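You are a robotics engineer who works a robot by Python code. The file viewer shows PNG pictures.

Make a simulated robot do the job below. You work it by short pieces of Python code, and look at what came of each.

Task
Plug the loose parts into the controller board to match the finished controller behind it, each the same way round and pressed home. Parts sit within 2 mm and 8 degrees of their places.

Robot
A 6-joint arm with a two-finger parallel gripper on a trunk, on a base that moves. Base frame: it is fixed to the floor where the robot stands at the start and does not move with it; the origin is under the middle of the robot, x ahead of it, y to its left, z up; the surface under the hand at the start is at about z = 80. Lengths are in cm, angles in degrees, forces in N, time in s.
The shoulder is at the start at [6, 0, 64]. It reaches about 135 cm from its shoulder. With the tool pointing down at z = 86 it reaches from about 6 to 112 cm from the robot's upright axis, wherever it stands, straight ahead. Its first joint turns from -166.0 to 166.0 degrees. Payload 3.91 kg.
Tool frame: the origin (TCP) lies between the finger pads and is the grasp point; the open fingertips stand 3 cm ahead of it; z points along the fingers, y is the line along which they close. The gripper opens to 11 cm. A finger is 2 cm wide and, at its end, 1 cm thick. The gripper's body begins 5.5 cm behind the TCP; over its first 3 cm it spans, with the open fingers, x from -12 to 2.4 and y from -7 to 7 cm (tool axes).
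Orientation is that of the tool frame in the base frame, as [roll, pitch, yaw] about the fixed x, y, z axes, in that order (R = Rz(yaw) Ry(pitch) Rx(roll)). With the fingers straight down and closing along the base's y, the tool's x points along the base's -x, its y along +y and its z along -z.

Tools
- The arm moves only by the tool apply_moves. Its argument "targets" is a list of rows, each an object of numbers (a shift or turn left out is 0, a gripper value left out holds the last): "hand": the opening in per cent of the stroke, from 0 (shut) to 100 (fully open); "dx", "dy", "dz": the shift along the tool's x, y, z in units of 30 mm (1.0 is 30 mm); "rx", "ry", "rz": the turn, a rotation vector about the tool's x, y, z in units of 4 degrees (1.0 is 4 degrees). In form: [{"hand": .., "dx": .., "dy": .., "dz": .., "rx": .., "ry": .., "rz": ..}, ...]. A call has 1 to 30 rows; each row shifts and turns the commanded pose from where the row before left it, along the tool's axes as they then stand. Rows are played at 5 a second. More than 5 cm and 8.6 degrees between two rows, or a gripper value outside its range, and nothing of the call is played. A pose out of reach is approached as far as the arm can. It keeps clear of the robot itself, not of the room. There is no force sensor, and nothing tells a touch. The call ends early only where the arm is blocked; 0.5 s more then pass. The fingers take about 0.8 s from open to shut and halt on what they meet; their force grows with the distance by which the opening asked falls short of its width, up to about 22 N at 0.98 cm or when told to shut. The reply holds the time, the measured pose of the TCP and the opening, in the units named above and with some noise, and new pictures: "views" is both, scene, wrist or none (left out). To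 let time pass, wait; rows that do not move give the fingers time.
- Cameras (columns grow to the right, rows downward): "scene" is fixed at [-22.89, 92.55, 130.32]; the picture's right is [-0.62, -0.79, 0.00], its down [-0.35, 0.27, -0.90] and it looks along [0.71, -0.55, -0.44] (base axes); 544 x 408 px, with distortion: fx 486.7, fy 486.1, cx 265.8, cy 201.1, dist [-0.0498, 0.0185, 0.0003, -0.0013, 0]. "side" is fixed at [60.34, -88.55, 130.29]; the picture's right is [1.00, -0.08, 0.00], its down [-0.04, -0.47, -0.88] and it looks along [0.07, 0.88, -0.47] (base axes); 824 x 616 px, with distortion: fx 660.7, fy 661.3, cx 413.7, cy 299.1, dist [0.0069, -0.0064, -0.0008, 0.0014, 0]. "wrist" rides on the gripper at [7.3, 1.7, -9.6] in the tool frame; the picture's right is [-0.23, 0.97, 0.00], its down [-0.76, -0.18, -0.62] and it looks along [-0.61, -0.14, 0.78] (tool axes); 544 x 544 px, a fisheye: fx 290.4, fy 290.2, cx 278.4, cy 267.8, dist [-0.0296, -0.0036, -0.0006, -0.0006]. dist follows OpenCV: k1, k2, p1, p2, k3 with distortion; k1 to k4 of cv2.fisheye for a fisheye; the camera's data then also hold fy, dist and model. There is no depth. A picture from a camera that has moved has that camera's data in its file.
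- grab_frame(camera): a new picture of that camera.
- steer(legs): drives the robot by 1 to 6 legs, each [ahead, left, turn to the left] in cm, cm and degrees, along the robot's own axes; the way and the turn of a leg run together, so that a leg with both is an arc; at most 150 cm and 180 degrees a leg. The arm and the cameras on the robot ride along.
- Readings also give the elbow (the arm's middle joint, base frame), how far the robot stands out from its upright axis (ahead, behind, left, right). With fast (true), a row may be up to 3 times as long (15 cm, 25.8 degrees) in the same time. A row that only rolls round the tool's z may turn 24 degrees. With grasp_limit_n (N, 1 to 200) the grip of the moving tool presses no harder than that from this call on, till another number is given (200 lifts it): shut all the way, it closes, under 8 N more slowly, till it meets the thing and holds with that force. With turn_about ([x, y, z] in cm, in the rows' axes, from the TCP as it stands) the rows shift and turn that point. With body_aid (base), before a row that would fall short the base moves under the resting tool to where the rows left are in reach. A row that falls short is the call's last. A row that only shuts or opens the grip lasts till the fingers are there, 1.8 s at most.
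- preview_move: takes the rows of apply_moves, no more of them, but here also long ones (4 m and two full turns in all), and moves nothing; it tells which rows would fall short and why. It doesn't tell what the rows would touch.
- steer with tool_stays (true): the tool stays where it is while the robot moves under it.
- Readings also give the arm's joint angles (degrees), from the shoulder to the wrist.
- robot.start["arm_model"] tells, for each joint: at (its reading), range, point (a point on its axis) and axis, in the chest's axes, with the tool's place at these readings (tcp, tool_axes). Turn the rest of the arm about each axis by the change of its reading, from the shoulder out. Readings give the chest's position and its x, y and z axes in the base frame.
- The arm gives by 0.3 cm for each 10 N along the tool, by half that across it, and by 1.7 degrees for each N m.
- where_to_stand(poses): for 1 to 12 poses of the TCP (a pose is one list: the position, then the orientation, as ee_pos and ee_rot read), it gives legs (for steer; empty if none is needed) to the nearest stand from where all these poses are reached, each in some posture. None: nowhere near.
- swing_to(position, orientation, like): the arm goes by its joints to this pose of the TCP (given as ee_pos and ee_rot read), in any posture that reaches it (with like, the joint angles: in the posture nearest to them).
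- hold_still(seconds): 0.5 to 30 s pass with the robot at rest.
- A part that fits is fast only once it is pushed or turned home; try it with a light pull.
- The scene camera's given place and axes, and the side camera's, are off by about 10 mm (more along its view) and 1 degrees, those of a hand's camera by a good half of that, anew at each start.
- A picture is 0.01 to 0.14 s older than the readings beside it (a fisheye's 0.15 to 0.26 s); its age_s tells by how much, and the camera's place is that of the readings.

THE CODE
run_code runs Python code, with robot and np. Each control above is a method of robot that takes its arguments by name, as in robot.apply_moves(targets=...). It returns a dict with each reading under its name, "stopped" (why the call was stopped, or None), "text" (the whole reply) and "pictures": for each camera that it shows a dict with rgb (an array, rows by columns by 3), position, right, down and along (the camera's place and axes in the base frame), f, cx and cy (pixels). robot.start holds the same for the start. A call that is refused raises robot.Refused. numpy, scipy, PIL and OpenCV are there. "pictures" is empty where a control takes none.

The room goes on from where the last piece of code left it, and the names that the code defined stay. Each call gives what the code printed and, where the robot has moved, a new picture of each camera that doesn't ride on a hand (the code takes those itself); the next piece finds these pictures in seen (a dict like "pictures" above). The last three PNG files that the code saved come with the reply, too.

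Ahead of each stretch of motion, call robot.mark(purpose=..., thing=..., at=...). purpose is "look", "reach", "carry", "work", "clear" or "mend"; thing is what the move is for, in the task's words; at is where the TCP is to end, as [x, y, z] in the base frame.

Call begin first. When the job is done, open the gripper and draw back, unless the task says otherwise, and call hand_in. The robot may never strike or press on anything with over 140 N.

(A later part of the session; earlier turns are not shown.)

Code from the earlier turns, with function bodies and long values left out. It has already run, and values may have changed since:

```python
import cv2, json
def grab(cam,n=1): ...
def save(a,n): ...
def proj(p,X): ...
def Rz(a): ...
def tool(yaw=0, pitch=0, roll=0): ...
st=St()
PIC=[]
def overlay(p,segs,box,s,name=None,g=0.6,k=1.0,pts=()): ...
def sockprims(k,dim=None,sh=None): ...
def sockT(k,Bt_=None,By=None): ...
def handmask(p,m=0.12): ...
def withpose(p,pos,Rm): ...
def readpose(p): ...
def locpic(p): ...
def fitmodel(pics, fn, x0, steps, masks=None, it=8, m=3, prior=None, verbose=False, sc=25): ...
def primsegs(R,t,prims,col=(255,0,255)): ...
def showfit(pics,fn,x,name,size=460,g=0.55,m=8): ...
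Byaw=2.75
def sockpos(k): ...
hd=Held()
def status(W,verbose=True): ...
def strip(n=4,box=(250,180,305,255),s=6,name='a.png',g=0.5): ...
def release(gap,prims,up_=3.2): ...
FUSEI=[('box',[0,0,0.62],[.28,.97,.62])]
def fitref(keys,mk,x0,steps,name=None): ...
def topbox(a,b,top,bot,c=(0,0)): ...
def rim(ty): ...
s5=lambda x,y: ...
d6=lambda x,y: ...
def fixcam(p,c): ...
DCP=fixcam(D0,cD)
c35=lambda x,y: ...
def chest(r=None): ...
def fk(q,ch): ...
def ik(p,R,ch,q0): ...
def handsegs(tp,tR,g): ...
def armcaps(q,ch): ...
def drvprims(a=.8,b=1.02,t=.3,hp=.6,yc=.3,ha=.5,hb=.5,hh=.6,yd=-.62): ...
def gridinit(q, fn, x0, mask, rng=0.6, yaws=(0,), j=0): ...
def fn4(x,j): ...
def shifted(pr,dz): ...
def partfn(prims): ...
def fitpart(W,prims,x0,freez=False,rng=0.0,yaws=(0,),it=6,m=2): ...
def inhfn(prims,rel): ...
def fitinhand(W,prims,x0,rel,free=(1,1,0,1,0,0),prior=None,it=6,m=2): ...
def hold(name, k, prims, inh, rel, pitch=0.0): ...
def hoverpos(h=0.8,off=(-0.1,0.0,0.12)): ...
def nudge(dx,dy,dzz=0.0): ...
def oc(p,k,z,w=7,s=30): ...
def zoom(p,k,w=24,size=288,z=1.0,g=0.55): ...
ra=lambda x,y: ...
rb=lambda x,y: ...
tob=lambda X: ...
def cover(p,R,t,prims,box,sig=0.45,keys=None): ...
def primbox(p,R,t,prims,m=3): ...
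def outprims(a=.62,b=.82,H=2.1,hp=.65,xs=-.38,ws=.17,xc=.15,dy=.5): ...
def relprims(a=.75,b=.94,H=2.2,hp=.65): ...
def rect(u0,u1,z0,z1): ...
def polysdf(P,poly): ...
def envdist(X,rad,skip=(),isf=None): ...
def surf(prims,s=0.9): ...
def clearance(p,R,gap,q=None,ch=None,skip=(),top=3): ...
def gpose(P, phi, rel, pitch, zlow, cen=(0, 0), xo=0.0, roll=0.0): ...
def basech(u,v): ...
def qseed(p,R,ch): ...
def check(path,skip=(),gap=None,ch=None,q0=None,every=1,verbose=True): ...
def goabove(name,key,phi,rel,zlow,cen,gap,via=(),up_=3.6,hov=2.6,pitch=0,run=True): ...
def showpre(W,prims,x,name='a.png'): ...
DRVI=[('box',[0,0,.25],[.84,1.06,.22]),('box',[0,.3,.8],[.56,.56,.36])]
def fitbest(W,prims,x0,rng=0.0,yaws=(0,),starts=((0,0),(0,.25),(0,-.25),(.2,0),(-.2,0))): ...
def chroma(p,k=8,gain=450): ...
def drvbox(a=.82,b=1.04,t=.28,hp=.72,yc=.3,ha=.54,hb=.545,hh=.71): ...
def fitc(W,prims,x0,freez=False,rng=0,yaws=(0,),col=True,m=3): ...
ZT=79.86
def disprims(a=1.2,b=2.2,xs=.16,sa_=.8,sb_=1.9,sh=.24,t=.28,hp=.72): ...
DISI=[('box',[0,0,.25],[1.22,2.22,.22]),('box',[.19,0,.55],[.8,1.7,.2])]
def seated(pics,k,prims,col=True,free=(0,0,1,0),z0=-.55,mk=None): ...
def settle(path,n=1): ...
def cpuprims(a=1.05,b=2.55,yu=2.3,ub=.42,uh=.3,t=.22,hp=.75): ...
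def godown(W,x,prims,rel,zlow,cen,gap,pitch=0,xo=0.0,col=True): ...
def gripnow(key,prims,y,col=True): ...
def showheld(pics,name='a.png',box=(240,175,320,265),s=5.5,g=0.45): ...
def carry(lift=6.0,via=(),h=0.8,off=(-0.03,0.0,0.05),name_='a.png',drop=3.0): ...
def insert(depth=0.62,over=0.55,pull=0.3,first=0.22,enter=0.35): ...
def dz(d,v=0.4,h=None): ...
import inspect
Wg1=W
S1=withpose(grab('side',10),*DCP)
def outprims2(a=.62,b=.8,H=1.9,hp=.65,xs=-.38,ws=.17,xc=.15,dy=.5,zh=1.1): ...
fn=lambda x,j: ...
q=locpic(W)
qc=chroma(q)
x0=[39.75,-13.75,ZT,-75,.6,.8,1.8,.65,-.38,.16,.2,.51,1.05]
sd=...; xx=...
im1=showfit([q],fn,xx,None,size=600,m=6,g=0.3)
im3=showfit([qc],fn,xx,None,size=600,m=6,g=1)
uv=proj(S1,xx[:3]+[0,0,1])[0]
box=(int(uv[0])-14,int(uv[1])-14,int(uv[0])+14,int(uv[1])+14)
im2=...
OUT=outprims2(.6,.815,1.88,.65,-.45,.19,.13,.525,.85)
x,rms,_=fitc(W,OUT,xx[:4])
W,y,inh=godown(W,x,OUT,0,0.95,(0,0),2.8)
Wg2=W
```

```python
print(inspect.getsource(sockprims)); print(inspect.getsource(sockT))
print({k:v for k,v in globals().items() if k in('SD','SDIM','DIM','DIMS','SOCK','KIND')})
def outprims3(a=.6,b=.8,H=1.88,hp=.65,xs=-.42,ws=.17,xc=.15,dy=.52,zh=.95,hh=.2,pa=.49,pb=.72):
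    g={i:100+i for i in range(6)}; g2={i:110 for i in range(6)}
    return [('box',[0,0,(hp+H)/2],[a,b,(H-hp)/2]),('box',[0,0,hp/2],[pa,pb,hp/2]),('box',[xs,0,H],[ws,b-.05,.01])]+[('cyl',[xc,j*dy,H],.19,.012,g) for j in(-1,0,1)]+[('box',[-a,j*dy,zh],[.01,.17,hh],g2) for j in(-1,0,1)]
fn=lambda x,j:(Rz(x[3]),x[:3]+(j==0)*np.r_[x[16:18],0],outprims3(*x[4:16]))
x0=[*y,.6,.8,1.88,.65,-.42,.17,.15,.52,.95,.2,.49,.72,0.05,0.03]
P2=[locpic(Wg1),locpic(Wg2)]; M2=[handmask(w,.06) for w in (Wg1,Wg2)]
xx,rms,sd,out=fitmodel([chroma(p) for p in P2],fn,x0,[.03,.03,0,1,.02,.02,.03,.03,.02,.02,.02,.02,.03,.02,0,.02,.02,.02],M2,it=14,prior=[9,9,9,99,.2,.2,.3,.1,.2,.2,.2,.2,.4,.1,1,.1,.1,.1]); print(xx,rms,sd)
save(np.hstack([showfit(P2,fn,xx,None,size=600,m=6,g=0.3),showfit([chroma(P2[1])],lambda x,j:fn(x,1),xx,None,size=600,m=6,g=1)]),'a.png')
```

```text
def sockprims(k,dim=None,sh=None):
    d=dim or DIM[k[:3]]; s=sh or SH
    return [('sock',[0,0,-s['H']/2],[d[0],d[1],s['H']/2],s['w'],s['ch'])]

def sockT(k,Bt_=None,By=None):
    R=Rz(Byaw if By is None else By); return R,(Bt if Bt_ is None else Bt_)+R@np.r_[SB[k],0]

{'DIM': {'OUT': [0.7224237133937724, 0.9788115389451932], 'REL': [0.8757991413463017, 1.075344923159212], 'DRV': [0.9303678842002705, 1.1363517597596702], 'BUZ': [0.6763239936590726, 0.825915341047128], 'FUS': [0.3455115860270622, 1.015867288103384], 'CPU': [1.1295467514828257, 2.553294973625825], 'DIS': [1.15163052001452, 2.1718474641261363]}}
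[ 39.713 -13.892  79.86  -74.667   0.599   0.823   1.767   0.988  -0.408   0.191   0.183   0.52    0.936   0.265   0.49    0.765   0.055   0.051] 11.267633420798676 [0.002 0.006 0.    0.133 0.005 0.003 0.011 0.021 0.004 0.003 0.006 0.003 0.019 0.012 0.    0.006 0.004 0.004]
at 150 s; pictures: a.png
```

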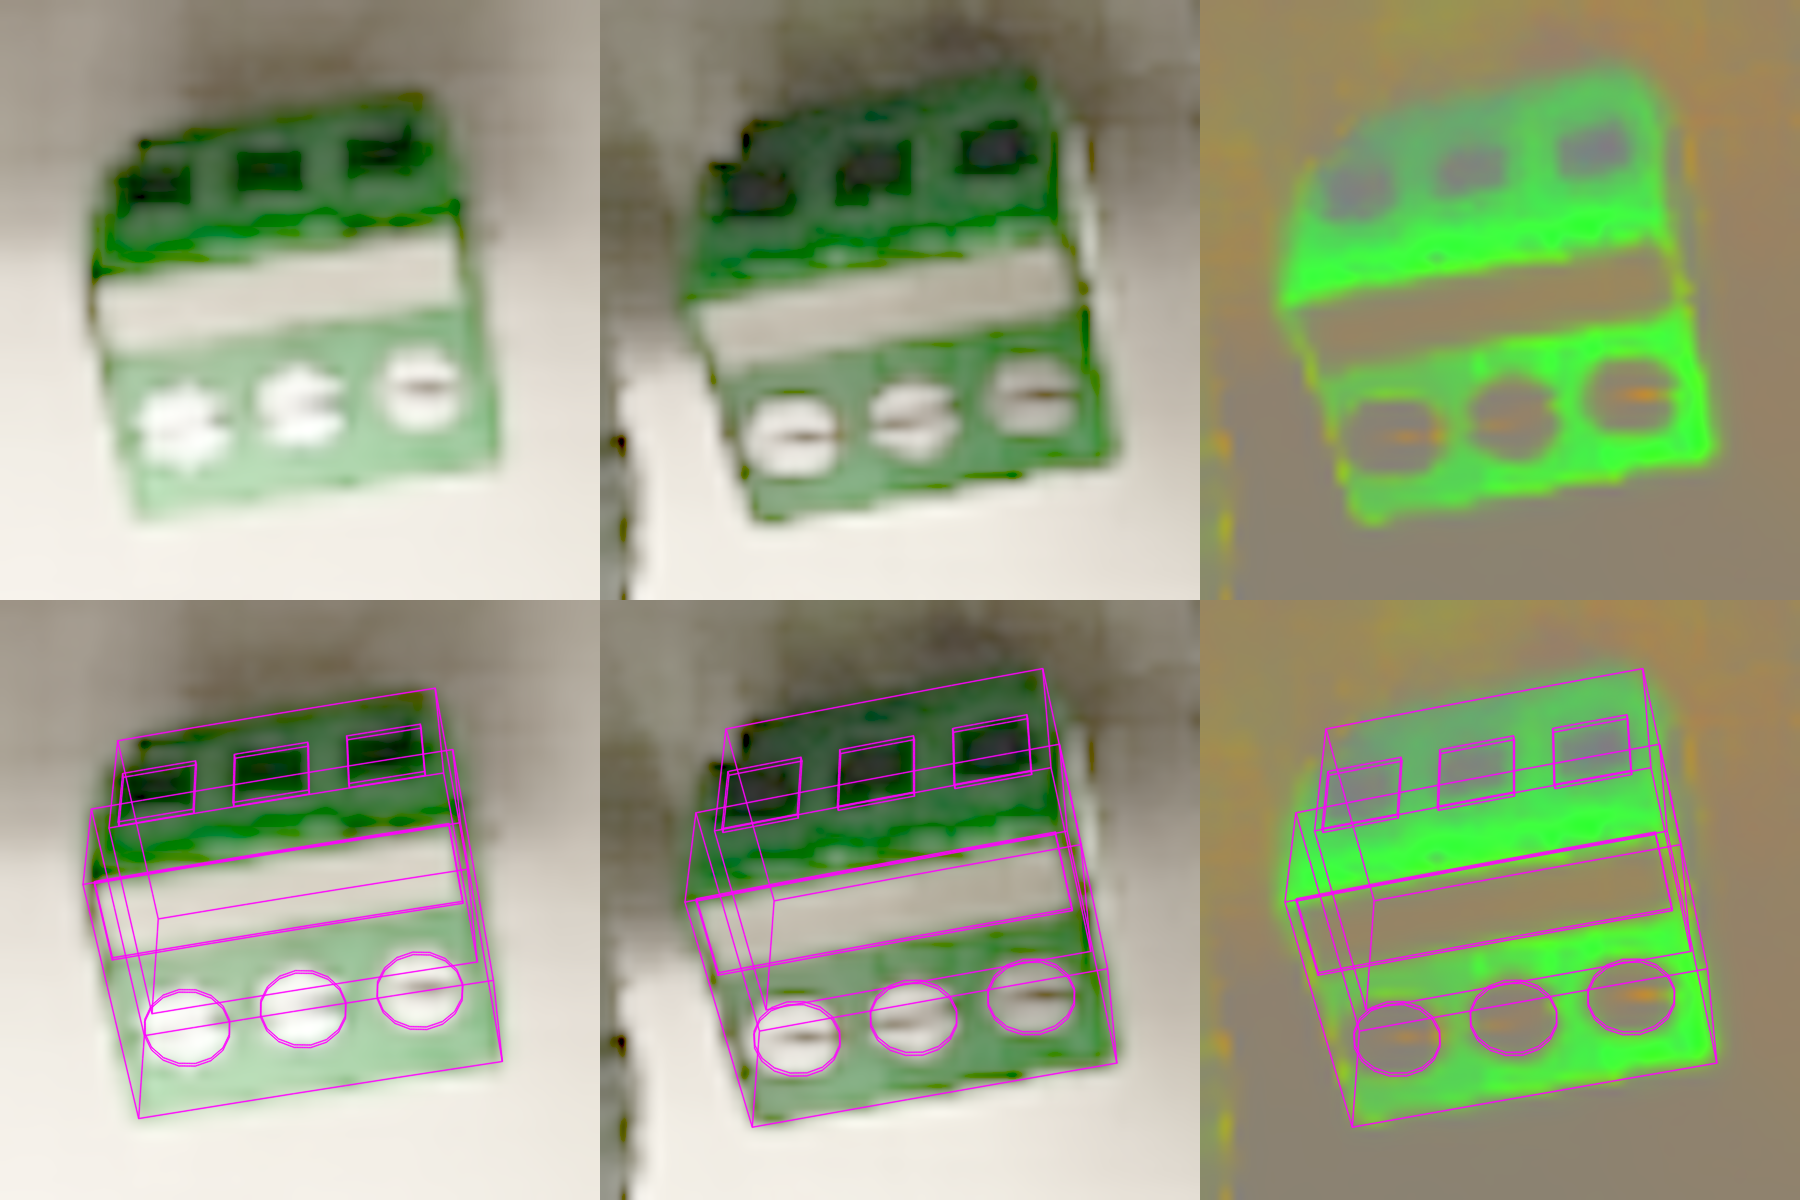

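```python
OUT=outprims3(.6,.815,1.8,.68,-.41,.19,.18,.52,.97,.22,.49,.73)
y,rms,_=fitc(Wg2,OUT,xx[:4]); print(y,rms, readpose(Wg2)[1].T@(y[:3]-readpose(Wg2)[0]))
inh2=gripnow('greenA',OUT,y); print(st.last['finger_gap'])
```

```text
[ 39.714 -13.873  79.86  -74.255] 13.253856752288485 [-0.12  -0.04   3.926]
t 150.7 p [ 39.77 -13.83  83.84] err [ 0.068 -0.087  0.08 ] rot err [-0.042 -0.22   0.143] gap 1.6 q [22.4, -20.0, 0.0, 132.7, 0.1, 67.1, 51.9]
gripped [ 39.744 -13.969  79.86  -74.786] in tool [-0.143 -0.042  3.94 ] yaw -0.5313955991051103 [ 0.031 -0.076  0.04 ]
1.6
at 151 s; pictures: scene, side
```

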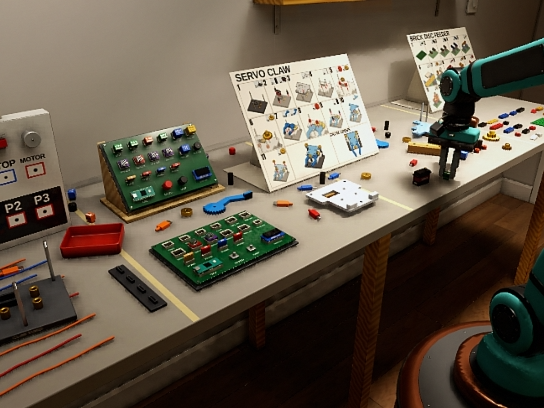

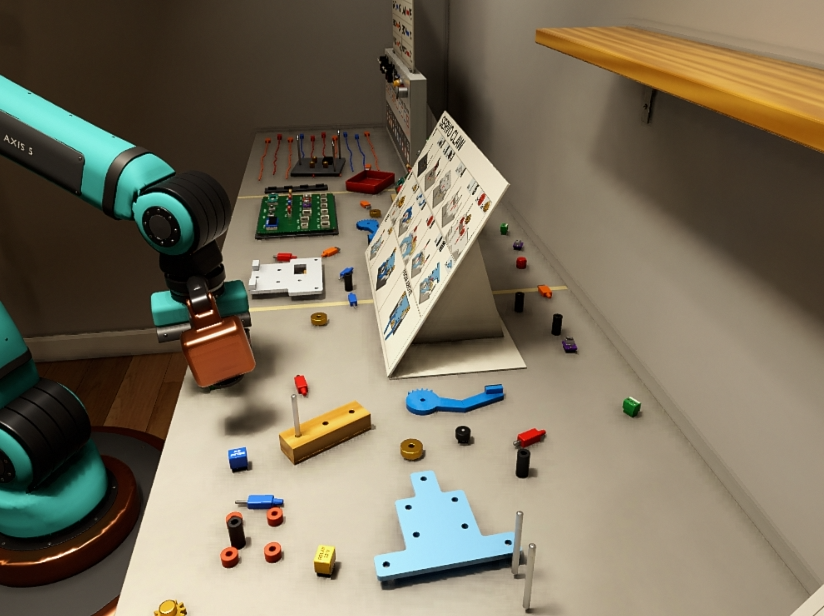

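```python
for k in ['OUT1','OUT2','OUT4']:
    for rel,pitch in [(0,-25),(0,-15),(-90,-25),(-90,-35),(90,35)]:
        R=tool(Byaw-rel,pitch); tip=sockpos(k)+[0,0,0.3+abs(np.sin(np.radians(pitch)))]; p=tip-R[:,2]*3
        print(k,rel,pitch,clearance(p,R,2.6,top=4))
```

```text
OUT1 0 -25 [(0.6, 'brown', 'stand'), (1.8, 'brown', 'tray'), (4.4, 'brown', 'standbase'), (4.7, 'brown', 'table')]
OUT1 0 -15 [(2.2, 'brown', 'stand'), (4.1, 'brown', 'tray'), (6.5, 'rail', 'board'), (6.6, 'brown', 'standbase')]
OUT1 -90 -25 [(2.6, 'brown', 'tray'), (3.9, 'brown', 'pinA'), (4.7, 'brown', 'table'), (6.3, 'rail', 'board')]
OUT1 -90 -35 [(1.3, 'brown', 'tray'), (2.4, 'brown', 'table'), (2.6, 'brown', 'pinA'), (6.1, 'rail', 'board')]
OUT1 90 35 [(3.8, 'finger', 'tray'), (4.2, 'camera', 'pinA'), (6.1, 'rail', 'board'), (7.2, 'camera', 'table')]
OUT2 0 -25 [(0.6, 'brown', 'stand'), (3.8, 'brown', 'tray'), (4.4, 'brown', 'standbase'), (4.7, 'brown', 'table')]
OUT2 0 -15 [(2.2, 'brown', 'stand'), (5.1, 'brown', 'tray'), (6.5, 'rail', 'board'), (6.6, 'brown', 'standbase')]
OUT2 -90 -25 [(1.9, 'brown', 'tray'), (4.7, 'brown', 'table'), (4.9, 'brown', 'board'), (7.5, 'brown', 'pinA')]
OUT2 -90 -35 [(0.5, 'brown', 'tray'), (2.4, 'brown', 'table'), (4.5, 'rail', 'board'), (6.3, 'brown', 'pinA')]
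OUT2 90 35 [(4.4, 'camera', 'tray'), (4.5, 'rail', 'board'), (7.2, 'camera', 'table'), (7.9, 'camera', 'pinA')]
OUT4 0 -25 [(0.6, 'brown', 'stand'), (4.4, 'brown', 'standbase'), (4.7, 'brown', 'table'), (6.4, 'rail', 'board')]
OUT4 0 -15 [(2.2, 'brown', 'stand'), (6.5, 'rail', 'board'), (6.6, 'brown', 'standbase'), (6.9, 'brown', 'table')]
OUT4 -90 -25 [(0.8, 'brown', 'board'), (3.4, 'brown', 'tray'), (4.7, 'brown', 'table'), (10.1, 'rail', 'stand')]
OUT4 -90 -35 [(-0.5, 'brown', 'board'), (2.4, 'brown', 'table'), (2.4, 'brown', 'tray'), (9.7, 'rail', 'stand')]
OUT4 90 35 [(3.3, 'camera', 'board'), (5.2, 'camera', 'tray'), (7.2, 'camera', 'table'), (9.7, 'rail', 'stand')]
at 151 s; pictures: none, as the robot has not moved
```

```python
hold('green terminal block','OUT4',OUT,[-0.135,0,3.935],0,0)
W=carry(via=[dict(p=[46,20,91],r=.5)])
```

```text
rows 23 clear [(3.0, 2, 'finger', 'servo'), (6.4, 22, 'brown', 'stand'), (7.4, 14, 'brown', 'sign'), (8.0, 0, 'brown', 'woodpin')] q end [-46.   9.   0. 102.   0.  69.  43.] q6 min 69.0 
t 156.7 p [51.99 47.92 86.47] err [-0.186 -0.037  0.057] rot err [0.095 0.105 0.15 ] gap 1.6 q [-46.2, 8.3, 0.0, 102.1, 0.1, 69.4, 43.1]
locate hover socks 8 labels 16 coarse [0. 0.] rms 0.082 tool-read [-0.001 -0.028 -0.138] [-0.037  0.031 -0.086]
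   plug-socket (board axes) [-0.156 -0.036  0.648] rot [0.121 0.105 0.024] actual-cmd [-0.176 -0.053 -0.102]
at 157 s; pictures: scene, side, a.png
```

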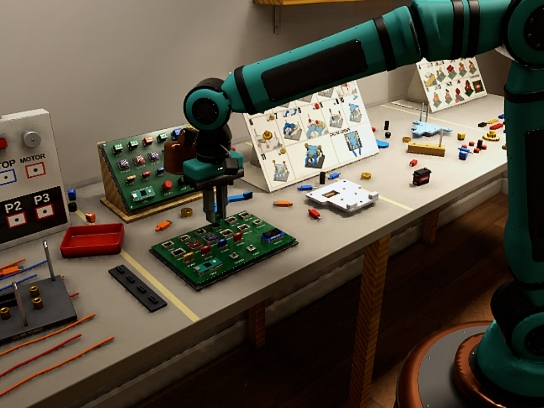

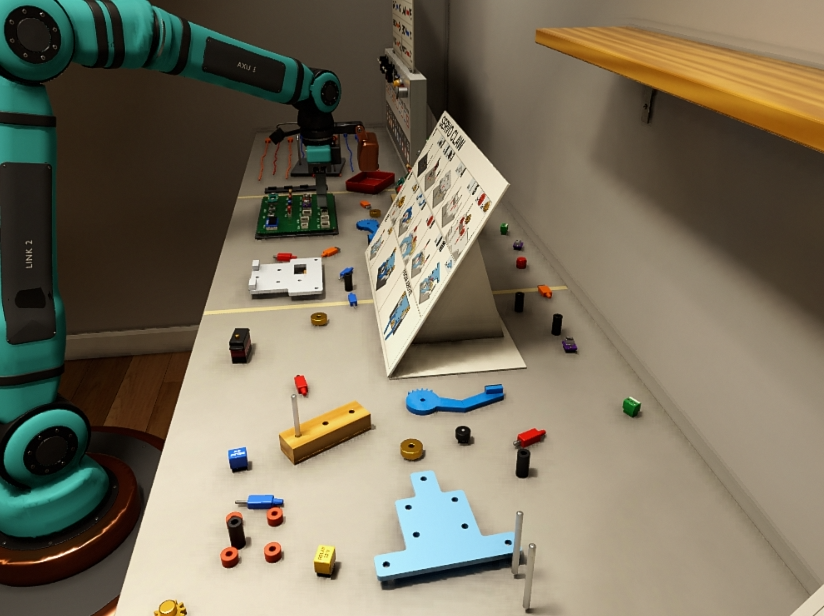

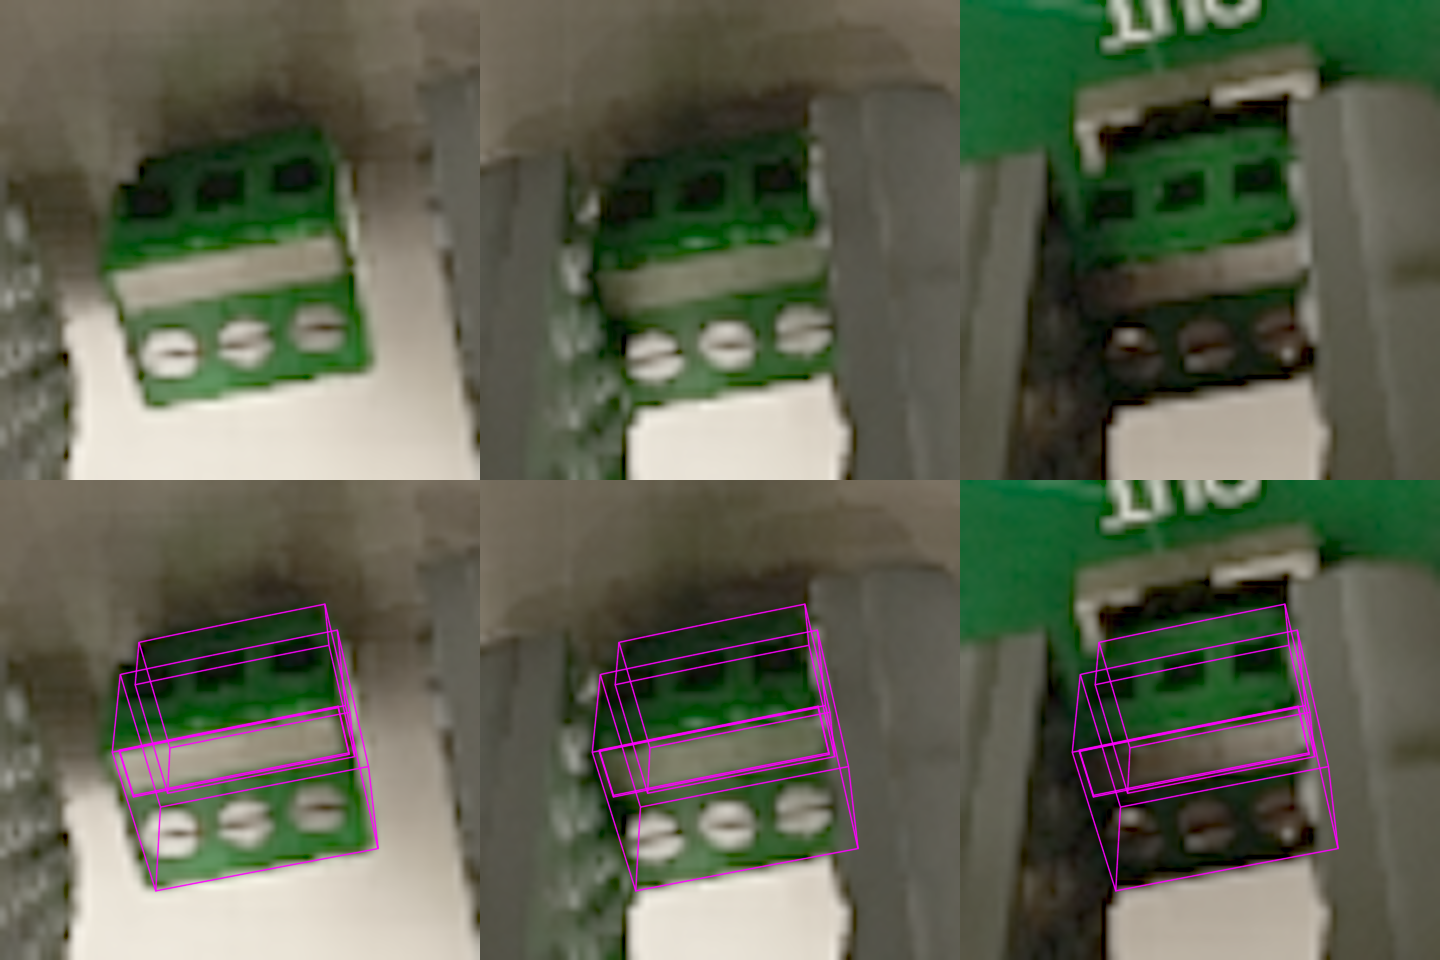

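```python
ok=insert(pull=0.3); print(ok)
for w in PIC[-4:]: print(w['tag'],status(w,False)[0])
strip(5,box=(245,180,310,255),s=5)
```

```text
plug-socket (board axes) [ 0.013 -0.04   0.347] rot [0.092 0.177 0.027] actual-cmd [-0.15  -0.099  0.025]
   plug-socket (board axes) [ 0.091  0.087 -0.154] rot [0.126 0.131 0.018] actual-cmd [-0.07  -0.002  0.222]
   plug-socket (board axes) [ 0.085  0.051 -0.239] rot [0.131 0.078 0.015] actual-cmd [0.026 0.071 0.136]
   plug-socket (board axes) [ 0.057  0.015 -0.647] rot [0.144 0.017 0.045] actual-cmd [-0.004  0.033  0.548]
   plug-socket (board axes) [ 0.061  0.017 -0.648] rot [0.113 0.088 0.093] actual-cmd [ 0.005  0.038 -0.275]
pressed to -0.647 force 17 N; after pull -0.648 pull 10 N
True
in [ 0.091  0.087 -0.154]
nudge [ 0.085  0.051 -0.239]
pressed [ 0.057  0.015 -0.647]
pull [ 0.061  0.017 -0.648]
at 161 s; pictures: scene, side, a.png
```

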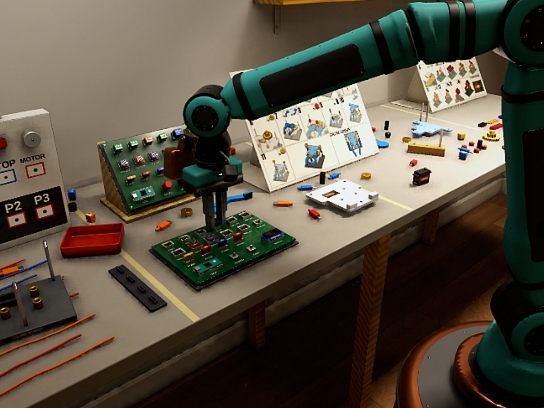

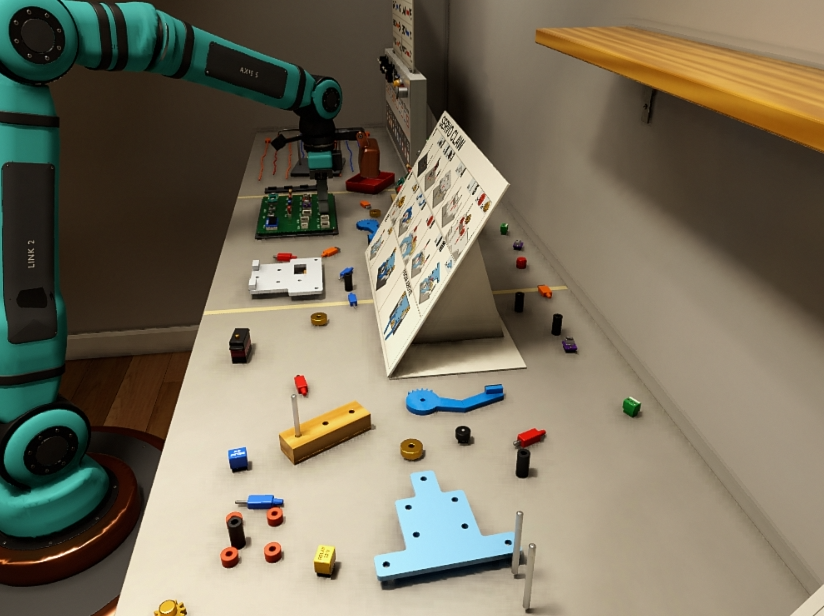

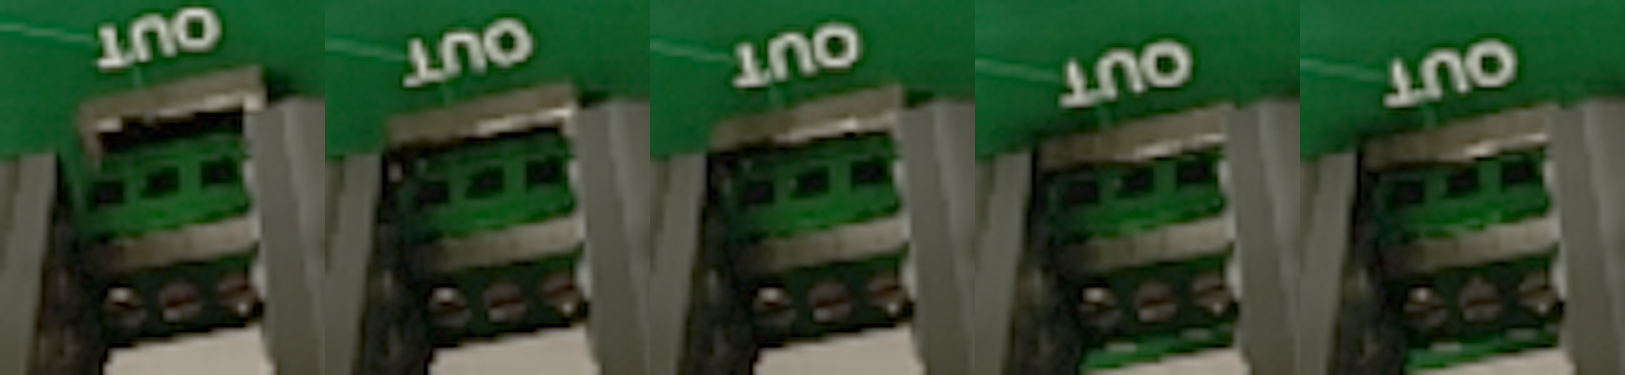

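```python
OUTI=[('box',[0,0,.6],[.65,.85,.62])]
print(FUSEI,DRVI,DISI)
release(2.6,OUTI)
W=goabove('blue relay','blueA',-78,0,0.95,(0,0),3.0,via=[dict(p=[47,20,92],r=.5)],hov=2.8); Wb1=W
REL=relprims()
x,rms,_=fitc(W,REL,[45.2,-29.9,ZT,-78],rng=0.8,yaws=(-10,0,10)); print(x,rms); showpre(W,REL,x)
```

```text
[('box', [0, 0, 0.62], [0.28, 0.97, 0.62])] [('box', [0, 0, 0.25], [0.84, 1.06, 0.22]), ('box', [0, 0.3, 0.8], [0.56, 0.56, 0.36])] [('box', [0, 0, 0.25], [1.22, 2.22, 0.22]), ('box', [0.19, 0, 0.55], [0.8, 1.7, 0.2])]
rows 24 clear [(3.2, 20, 'finger', 'woodpin'), (3.7, 14, 'finger', 'servo'), (6.0, 0, 'brown', 'stand'), (6.9, 18, 'brown', 'woodpin')] q end [ 38.  -7.   0. 119.   0.  68.  40.] q6 min 68.0 
t 167.8 p [ 45.32 -30.11  86.74] err [ 0.12 -0.21  0.13] rot err [0.272 0.161 0.2  ] gap 3.02 q [37.5, -7.5, 0.0, 119.2, 0.2, 68.5, 40.2]
[ 45.186 -29.895  79.86  -80.664] 20.265588159736794
at 168 s; pictures: scene, side, a.png
```

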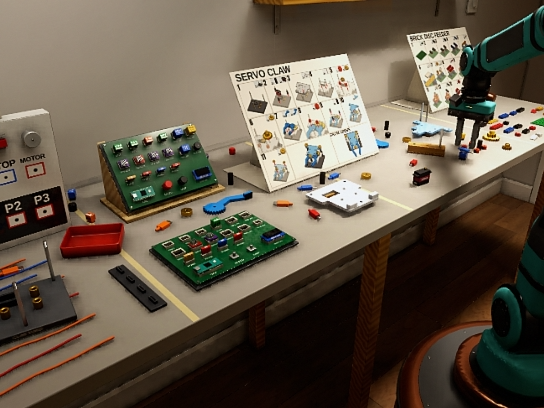

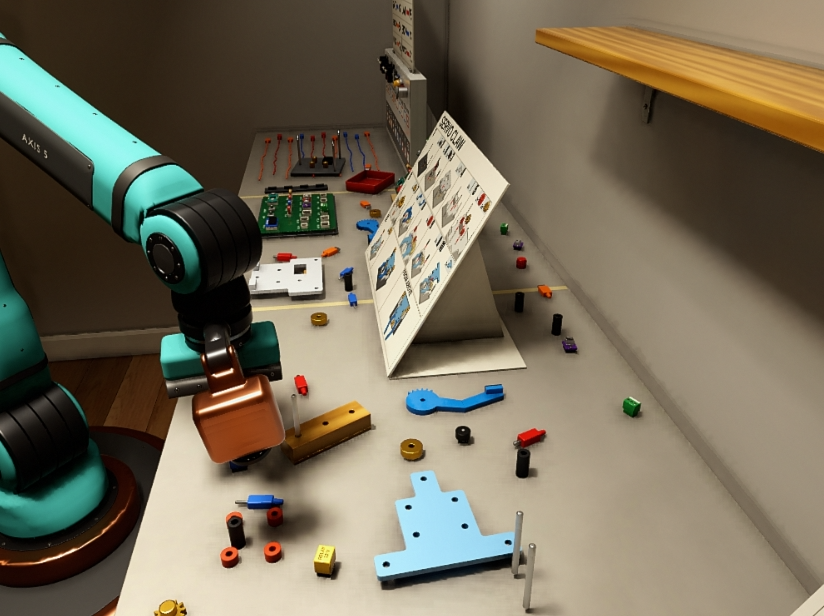

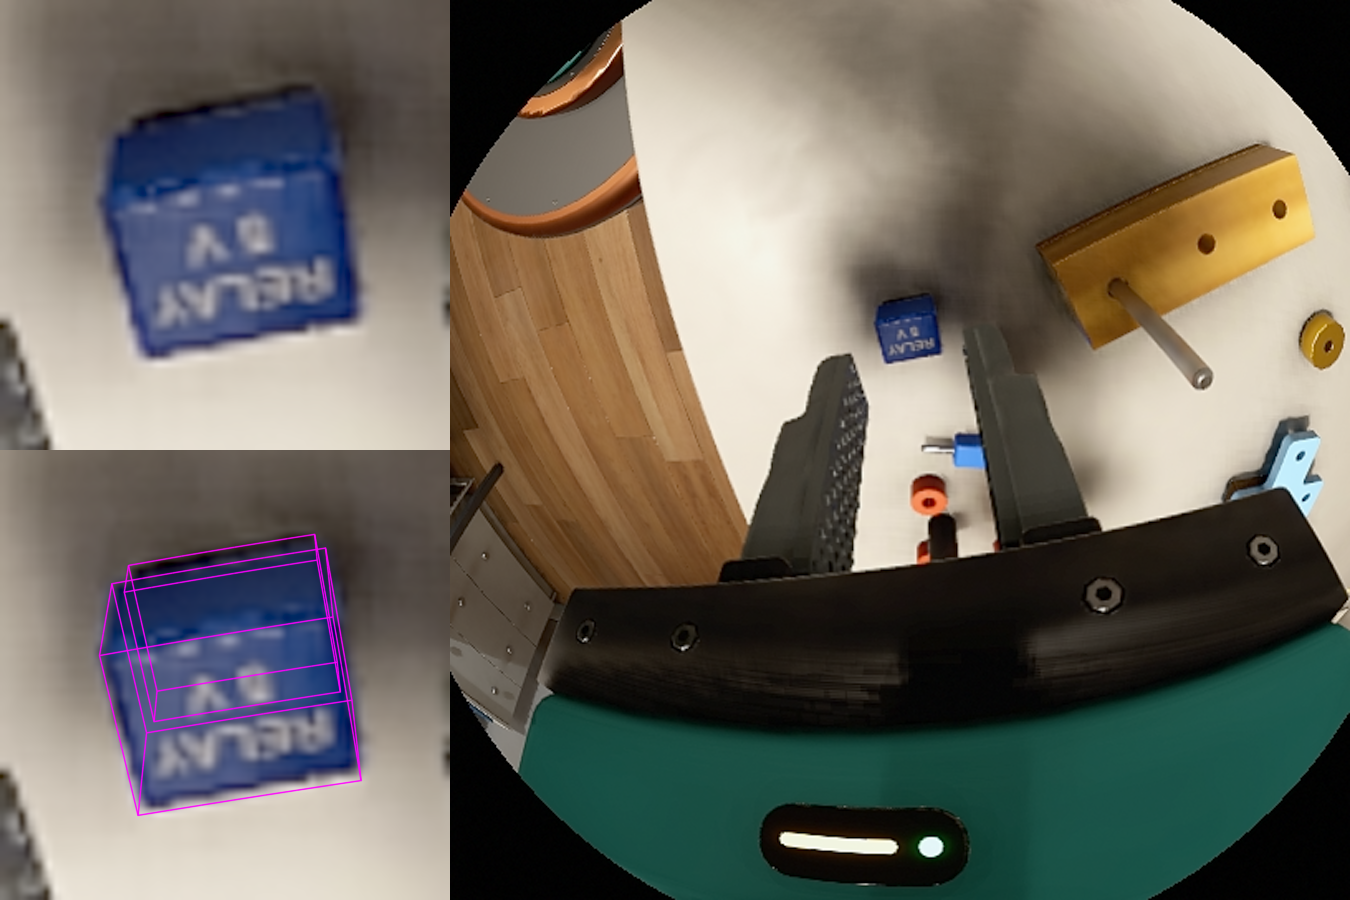

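```python
def relprims2(a=.75,b=.94,H=2.1,hp=.68,pa=.645,pb=.845): return [('box',[0,0,(hp+H)/2],[a,b,(H-hp)/2]),('box',[0,0,hp/2],[pa,pb,hp/2])]
fn=lambda x,j:(Rz(x[3]),x[:3],relprims2(*x[4:]))
q=locpic(W)
xx,rms,sd,out=fitmodel([chroma(q)],fn,[*x,.75,.94,2.1],[.03,.03,0,1,0,.02,.03],[handmask(W,.06)],it=12); print(xx,rms,sd)
REL=relprims2(*xx[4:])
W,y,inh=godown(W,xx[:4],REL,0,0.95,(0,0),3.0); Wb2=W
```

```text
[ 45.175 -29.973  79.86  -80.136   0.75    0.934   1.94 ] 19.7681441738443 [0.002 0.006 0.    0.199 0.    0.002 0.014]
at [ 45.209 -29.874  79.86  -79.862] 24.4 in tool [ 0.101 -0.021  3.848] with free z [-0.133 -0.096  4.211] yaw err [0.193 0.022 0.138] read-cmd [ 0.165 -0.126 -0.052]
at 169 s; pictures: scene, side, a.png
```

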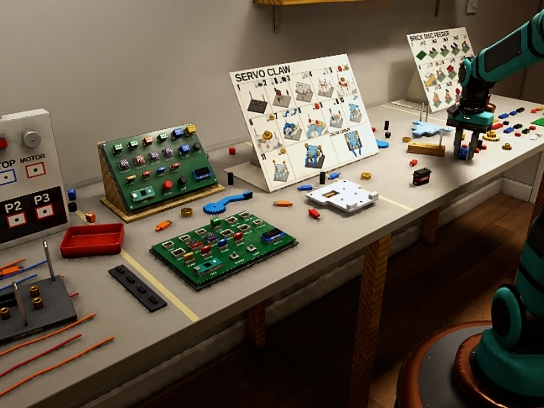

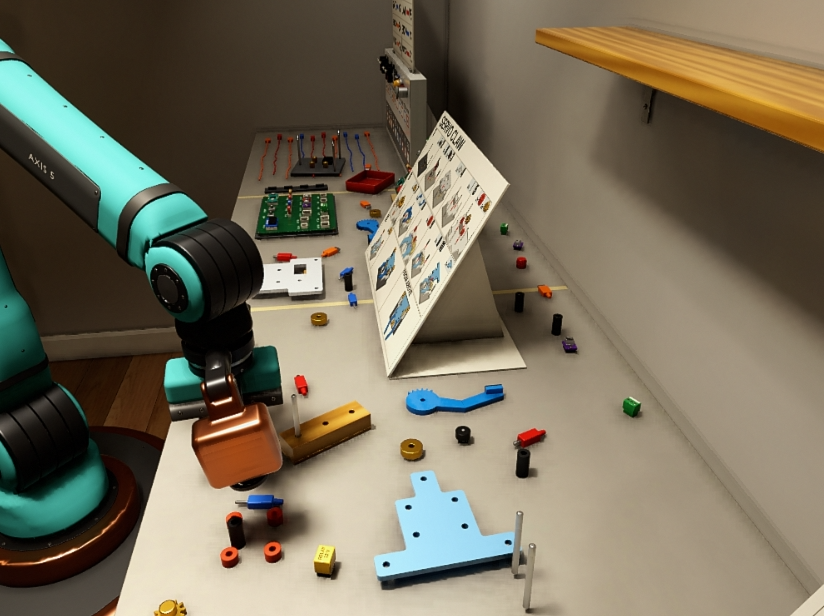

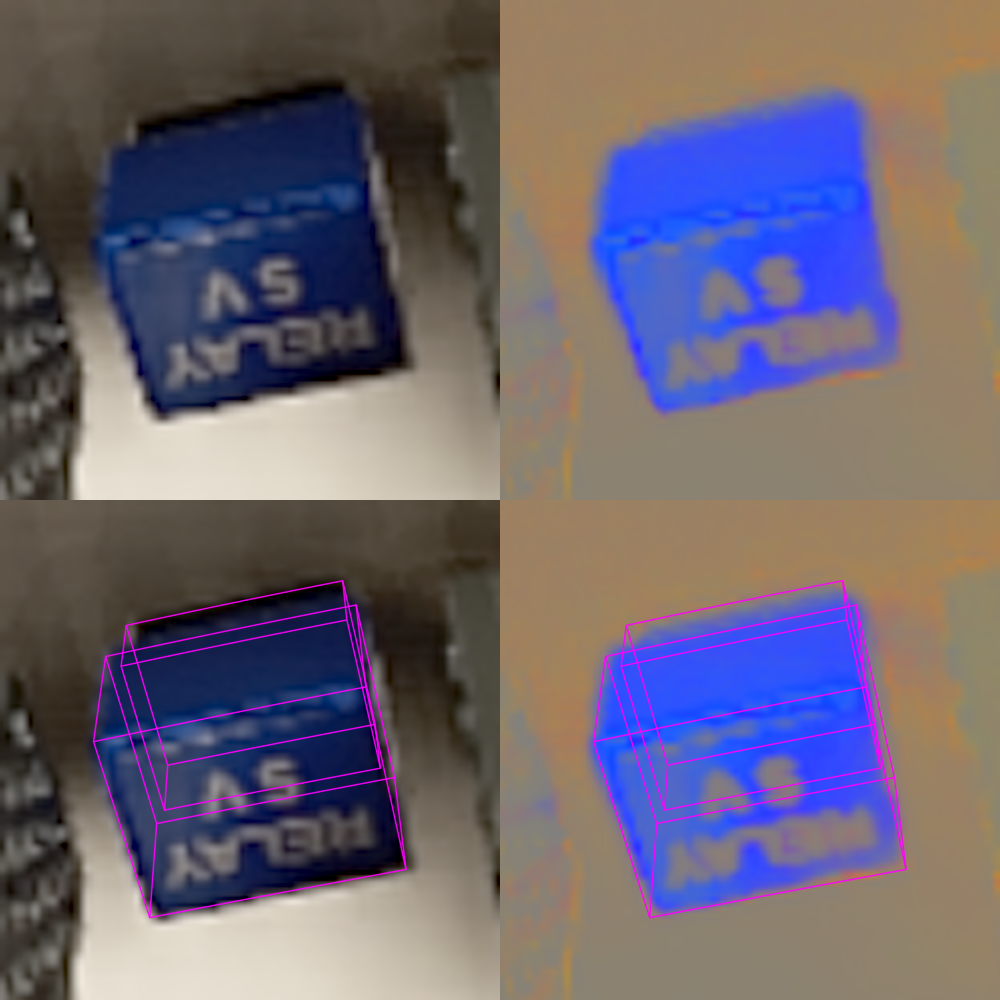

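```python
inh2=gripnow('blueA',REL,y); Wb3=PIC[-1]; g=st.last['finger_gap']; print(g)
fn=lambda x,j:(Rz(x[3]),x[:3],relprims2(*x[4:]))
q=locpic(Wb2)
for b_ in (g/2+.01,):
    for c in (True,False):
        xx,rms,sd,out=fitmodel([chroma(q) if c else q],fn,[*y,.72,b_,1.95,.68,.645,.8],[.03,.03,0,1,.02,0,.03,.03,0,.02],[handmask(Wb2,.06)],it=12,prior=[9,9,9,99,.2,.2,.3,.1,1,.1]); tp,tR=readpose(Wb2); print(xx,rms,tR.T@(xx[:3]-tp))
        if c: xc=xx
save(np.hstack([showfit([q],fn,xc,None,size=600,m=6,g=0.35),showfit([q],fn,xx,None,size=600,m=6,g=0.35)]),'a.png')
```

```text
t 169.8 p [ 45.21 -29.97  83.74] err [ 0.126 -0.113 -0.019] rot err [0.197 0.035 0.336] gap 1.84 q [37.6, -6.7, 0.0, 121.7, 0.2, 65.0, 42.1]
gripped [ 45.199 -29.933  79.86  -80.489] in tool [ 0.053 -0.033  3.825] yaw -0.6273973601283416 [ 0.16  -0.137 -0.075]
1.84
[ 45.186 -29.961  79.86  -78.342   0.681   0.93    1.86    0.364   0.645   0.93 ] 22.775188292103177 [ 0.019 -0.06   3.848]
[ 45.171 -29.789  79.86  -79.288   0.782   0.93    2.001   0.836   0.645   0.884] 36.38905292520029 [ 0.191 -0.043  3.848]
at 170 s; pictures: scene, side, a.png
```

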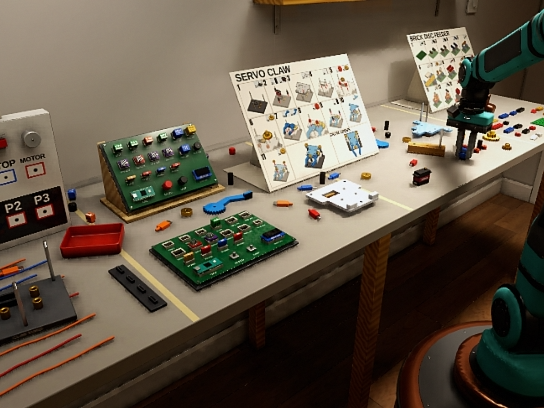

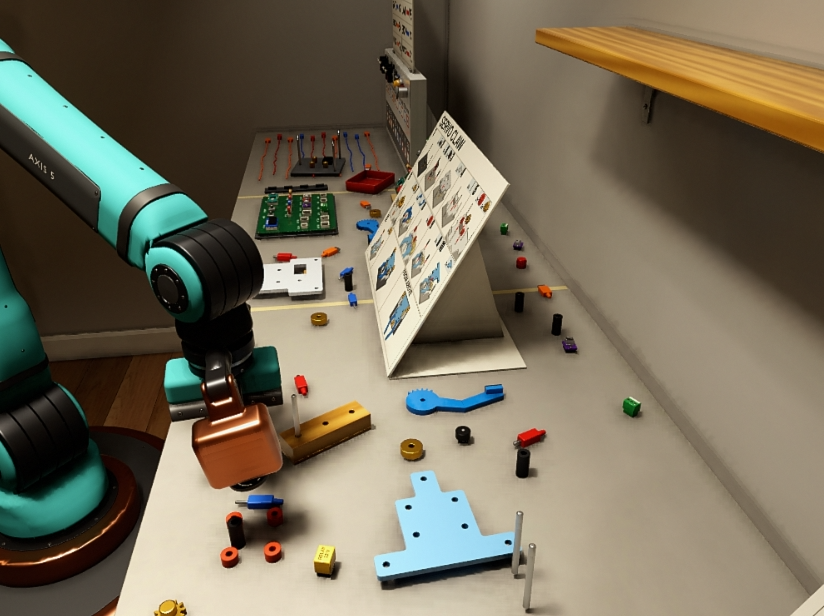

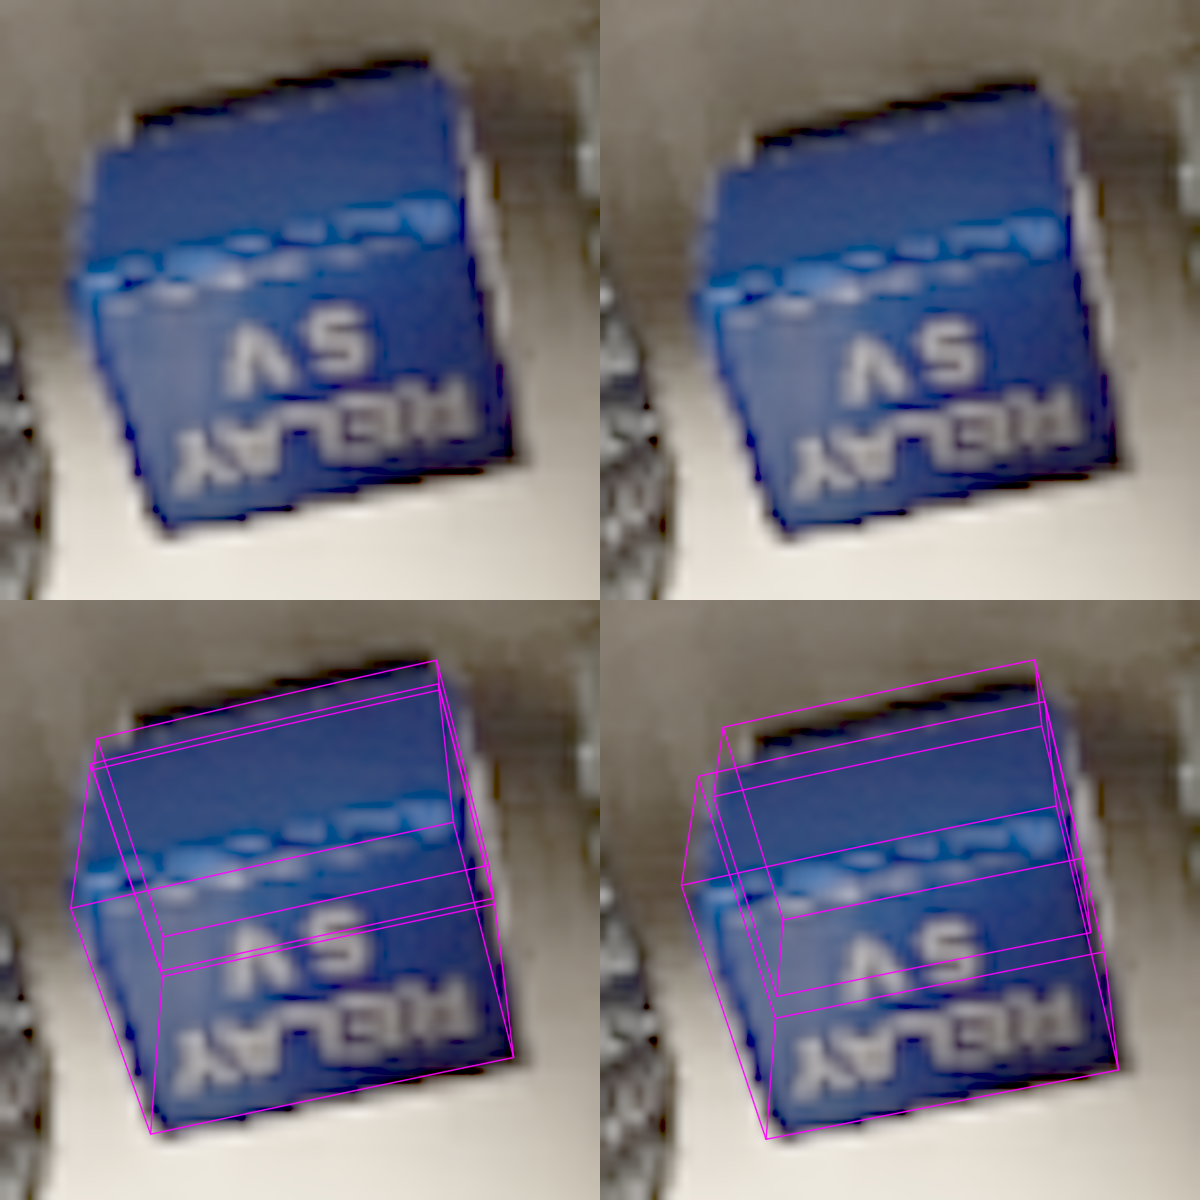

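```python
REL=relprims2(.74,.92,1.95,.62,.645,.82)
hold('blue relay','REL1',REL,[0.075,0,3.84],0,0)
W=carry(lift=7,via=[dict(p=[45,-8,92],r=.5),dict(p=[47,20,92],r=.5)],off=(-0.1,-0.03,0.0),h=0.7)
```

```text
rows 27 clear [(3.9, 0, 'finger', 'woodpin'), (4.9, 6, 'finger', 'servo'), (6.1, 26, 'brown', 'stand'), (6.6, 18, 'brown', 'sign')] q end [-43.   7.   0. 104.  -0.  69.  40.] q6 min 69.0 
t 176.9 p [52.6  44.22 86.41] err [-0.051  0.12   0.142] rot err [-0.089 -0.205  0.05 ] gap 1.84 q [-43.6, 6.3, 0.0, 104.7, -0.2, 68.8, 40.8]
locate hover socks 6 labels 13 coarse [-0.047 -0.053] rms 0.081 tool-read [ 0.064  0.07  -0.077] [ 0.019  0.016 -0.004]
   plug-socket (board axes) [0.096 0.181 0.674] rot [-0.08  -0.147 -0.008] actual-cmd [-0.024  0.161 -0.026]
at 177 s; pictures: scene, side, a.png
```

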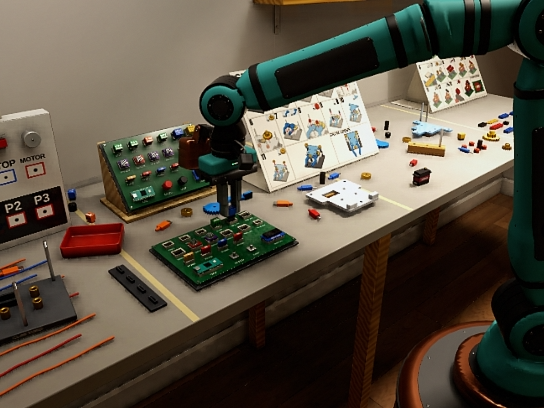

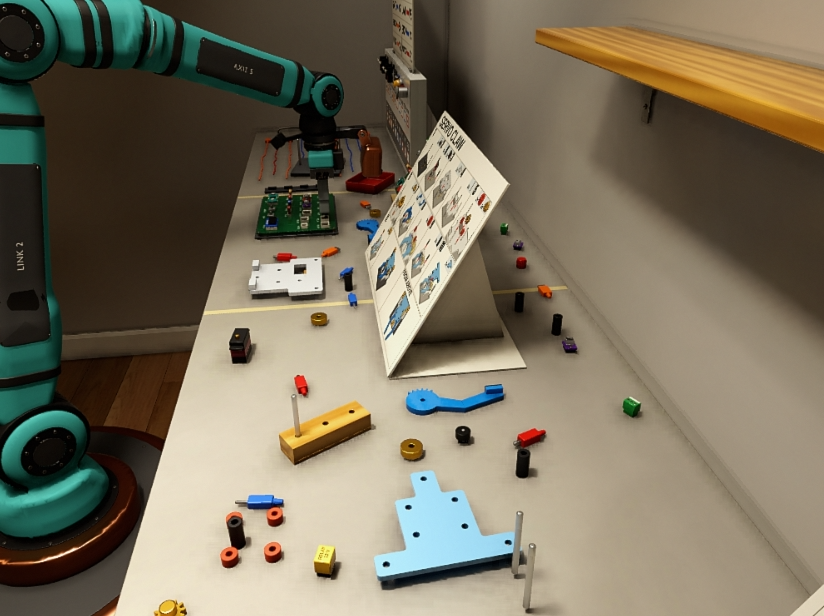

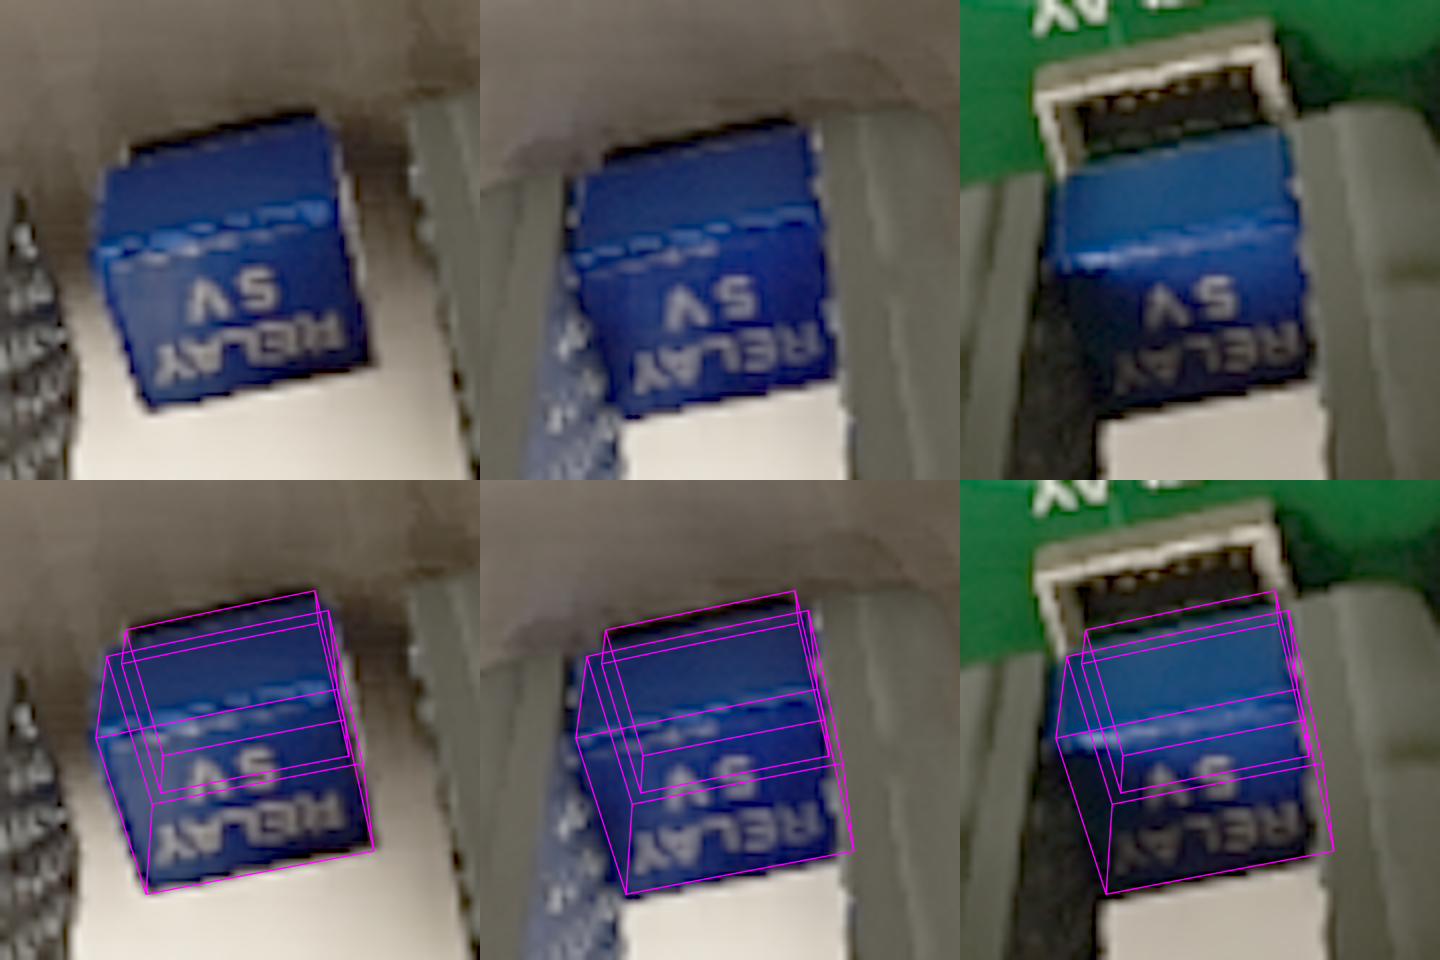

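```python
hd.plug[0]=0.04
ok=insert(pull=0.3); print(ok)
strip(5,box=(243,180,313,258),s=4.6)
```

```text
plug-socket (board axes) [ 0.08  -0.107  0.325] rot [ 0.134  0.213 -0.039] actual-cmd [0.076 0.049 0.079]
   plug-socket (board axes) [-0.027 -0.066 -0.114] rot [0.205 0.091 0.013] actual-cmd [ 0.028 -0.002  0.315]
   plug-socket (board axes) [-0.027 -0.059 -0.12 ] rot [0.239 0.002 0.013] actual-cmd [-0.007 -0.079  0.309]
   plug-socket (board axes) [ 0.066  0.014 -0.573] rot [0.058 0.136 0.03 ] actual-cmd [0.091 0.012 0.676]
   plug-socket (board axes) [ 0.065  0.013 -0.572] rot [0.023 0.143 0.031] actual-cmd [ 0.091  0.013 -0.22 ]
pressed to -0.573 force 20 N; after pull -0.572 pull 10 N
True
at 181 s; pictures: scene, side, a.png
```

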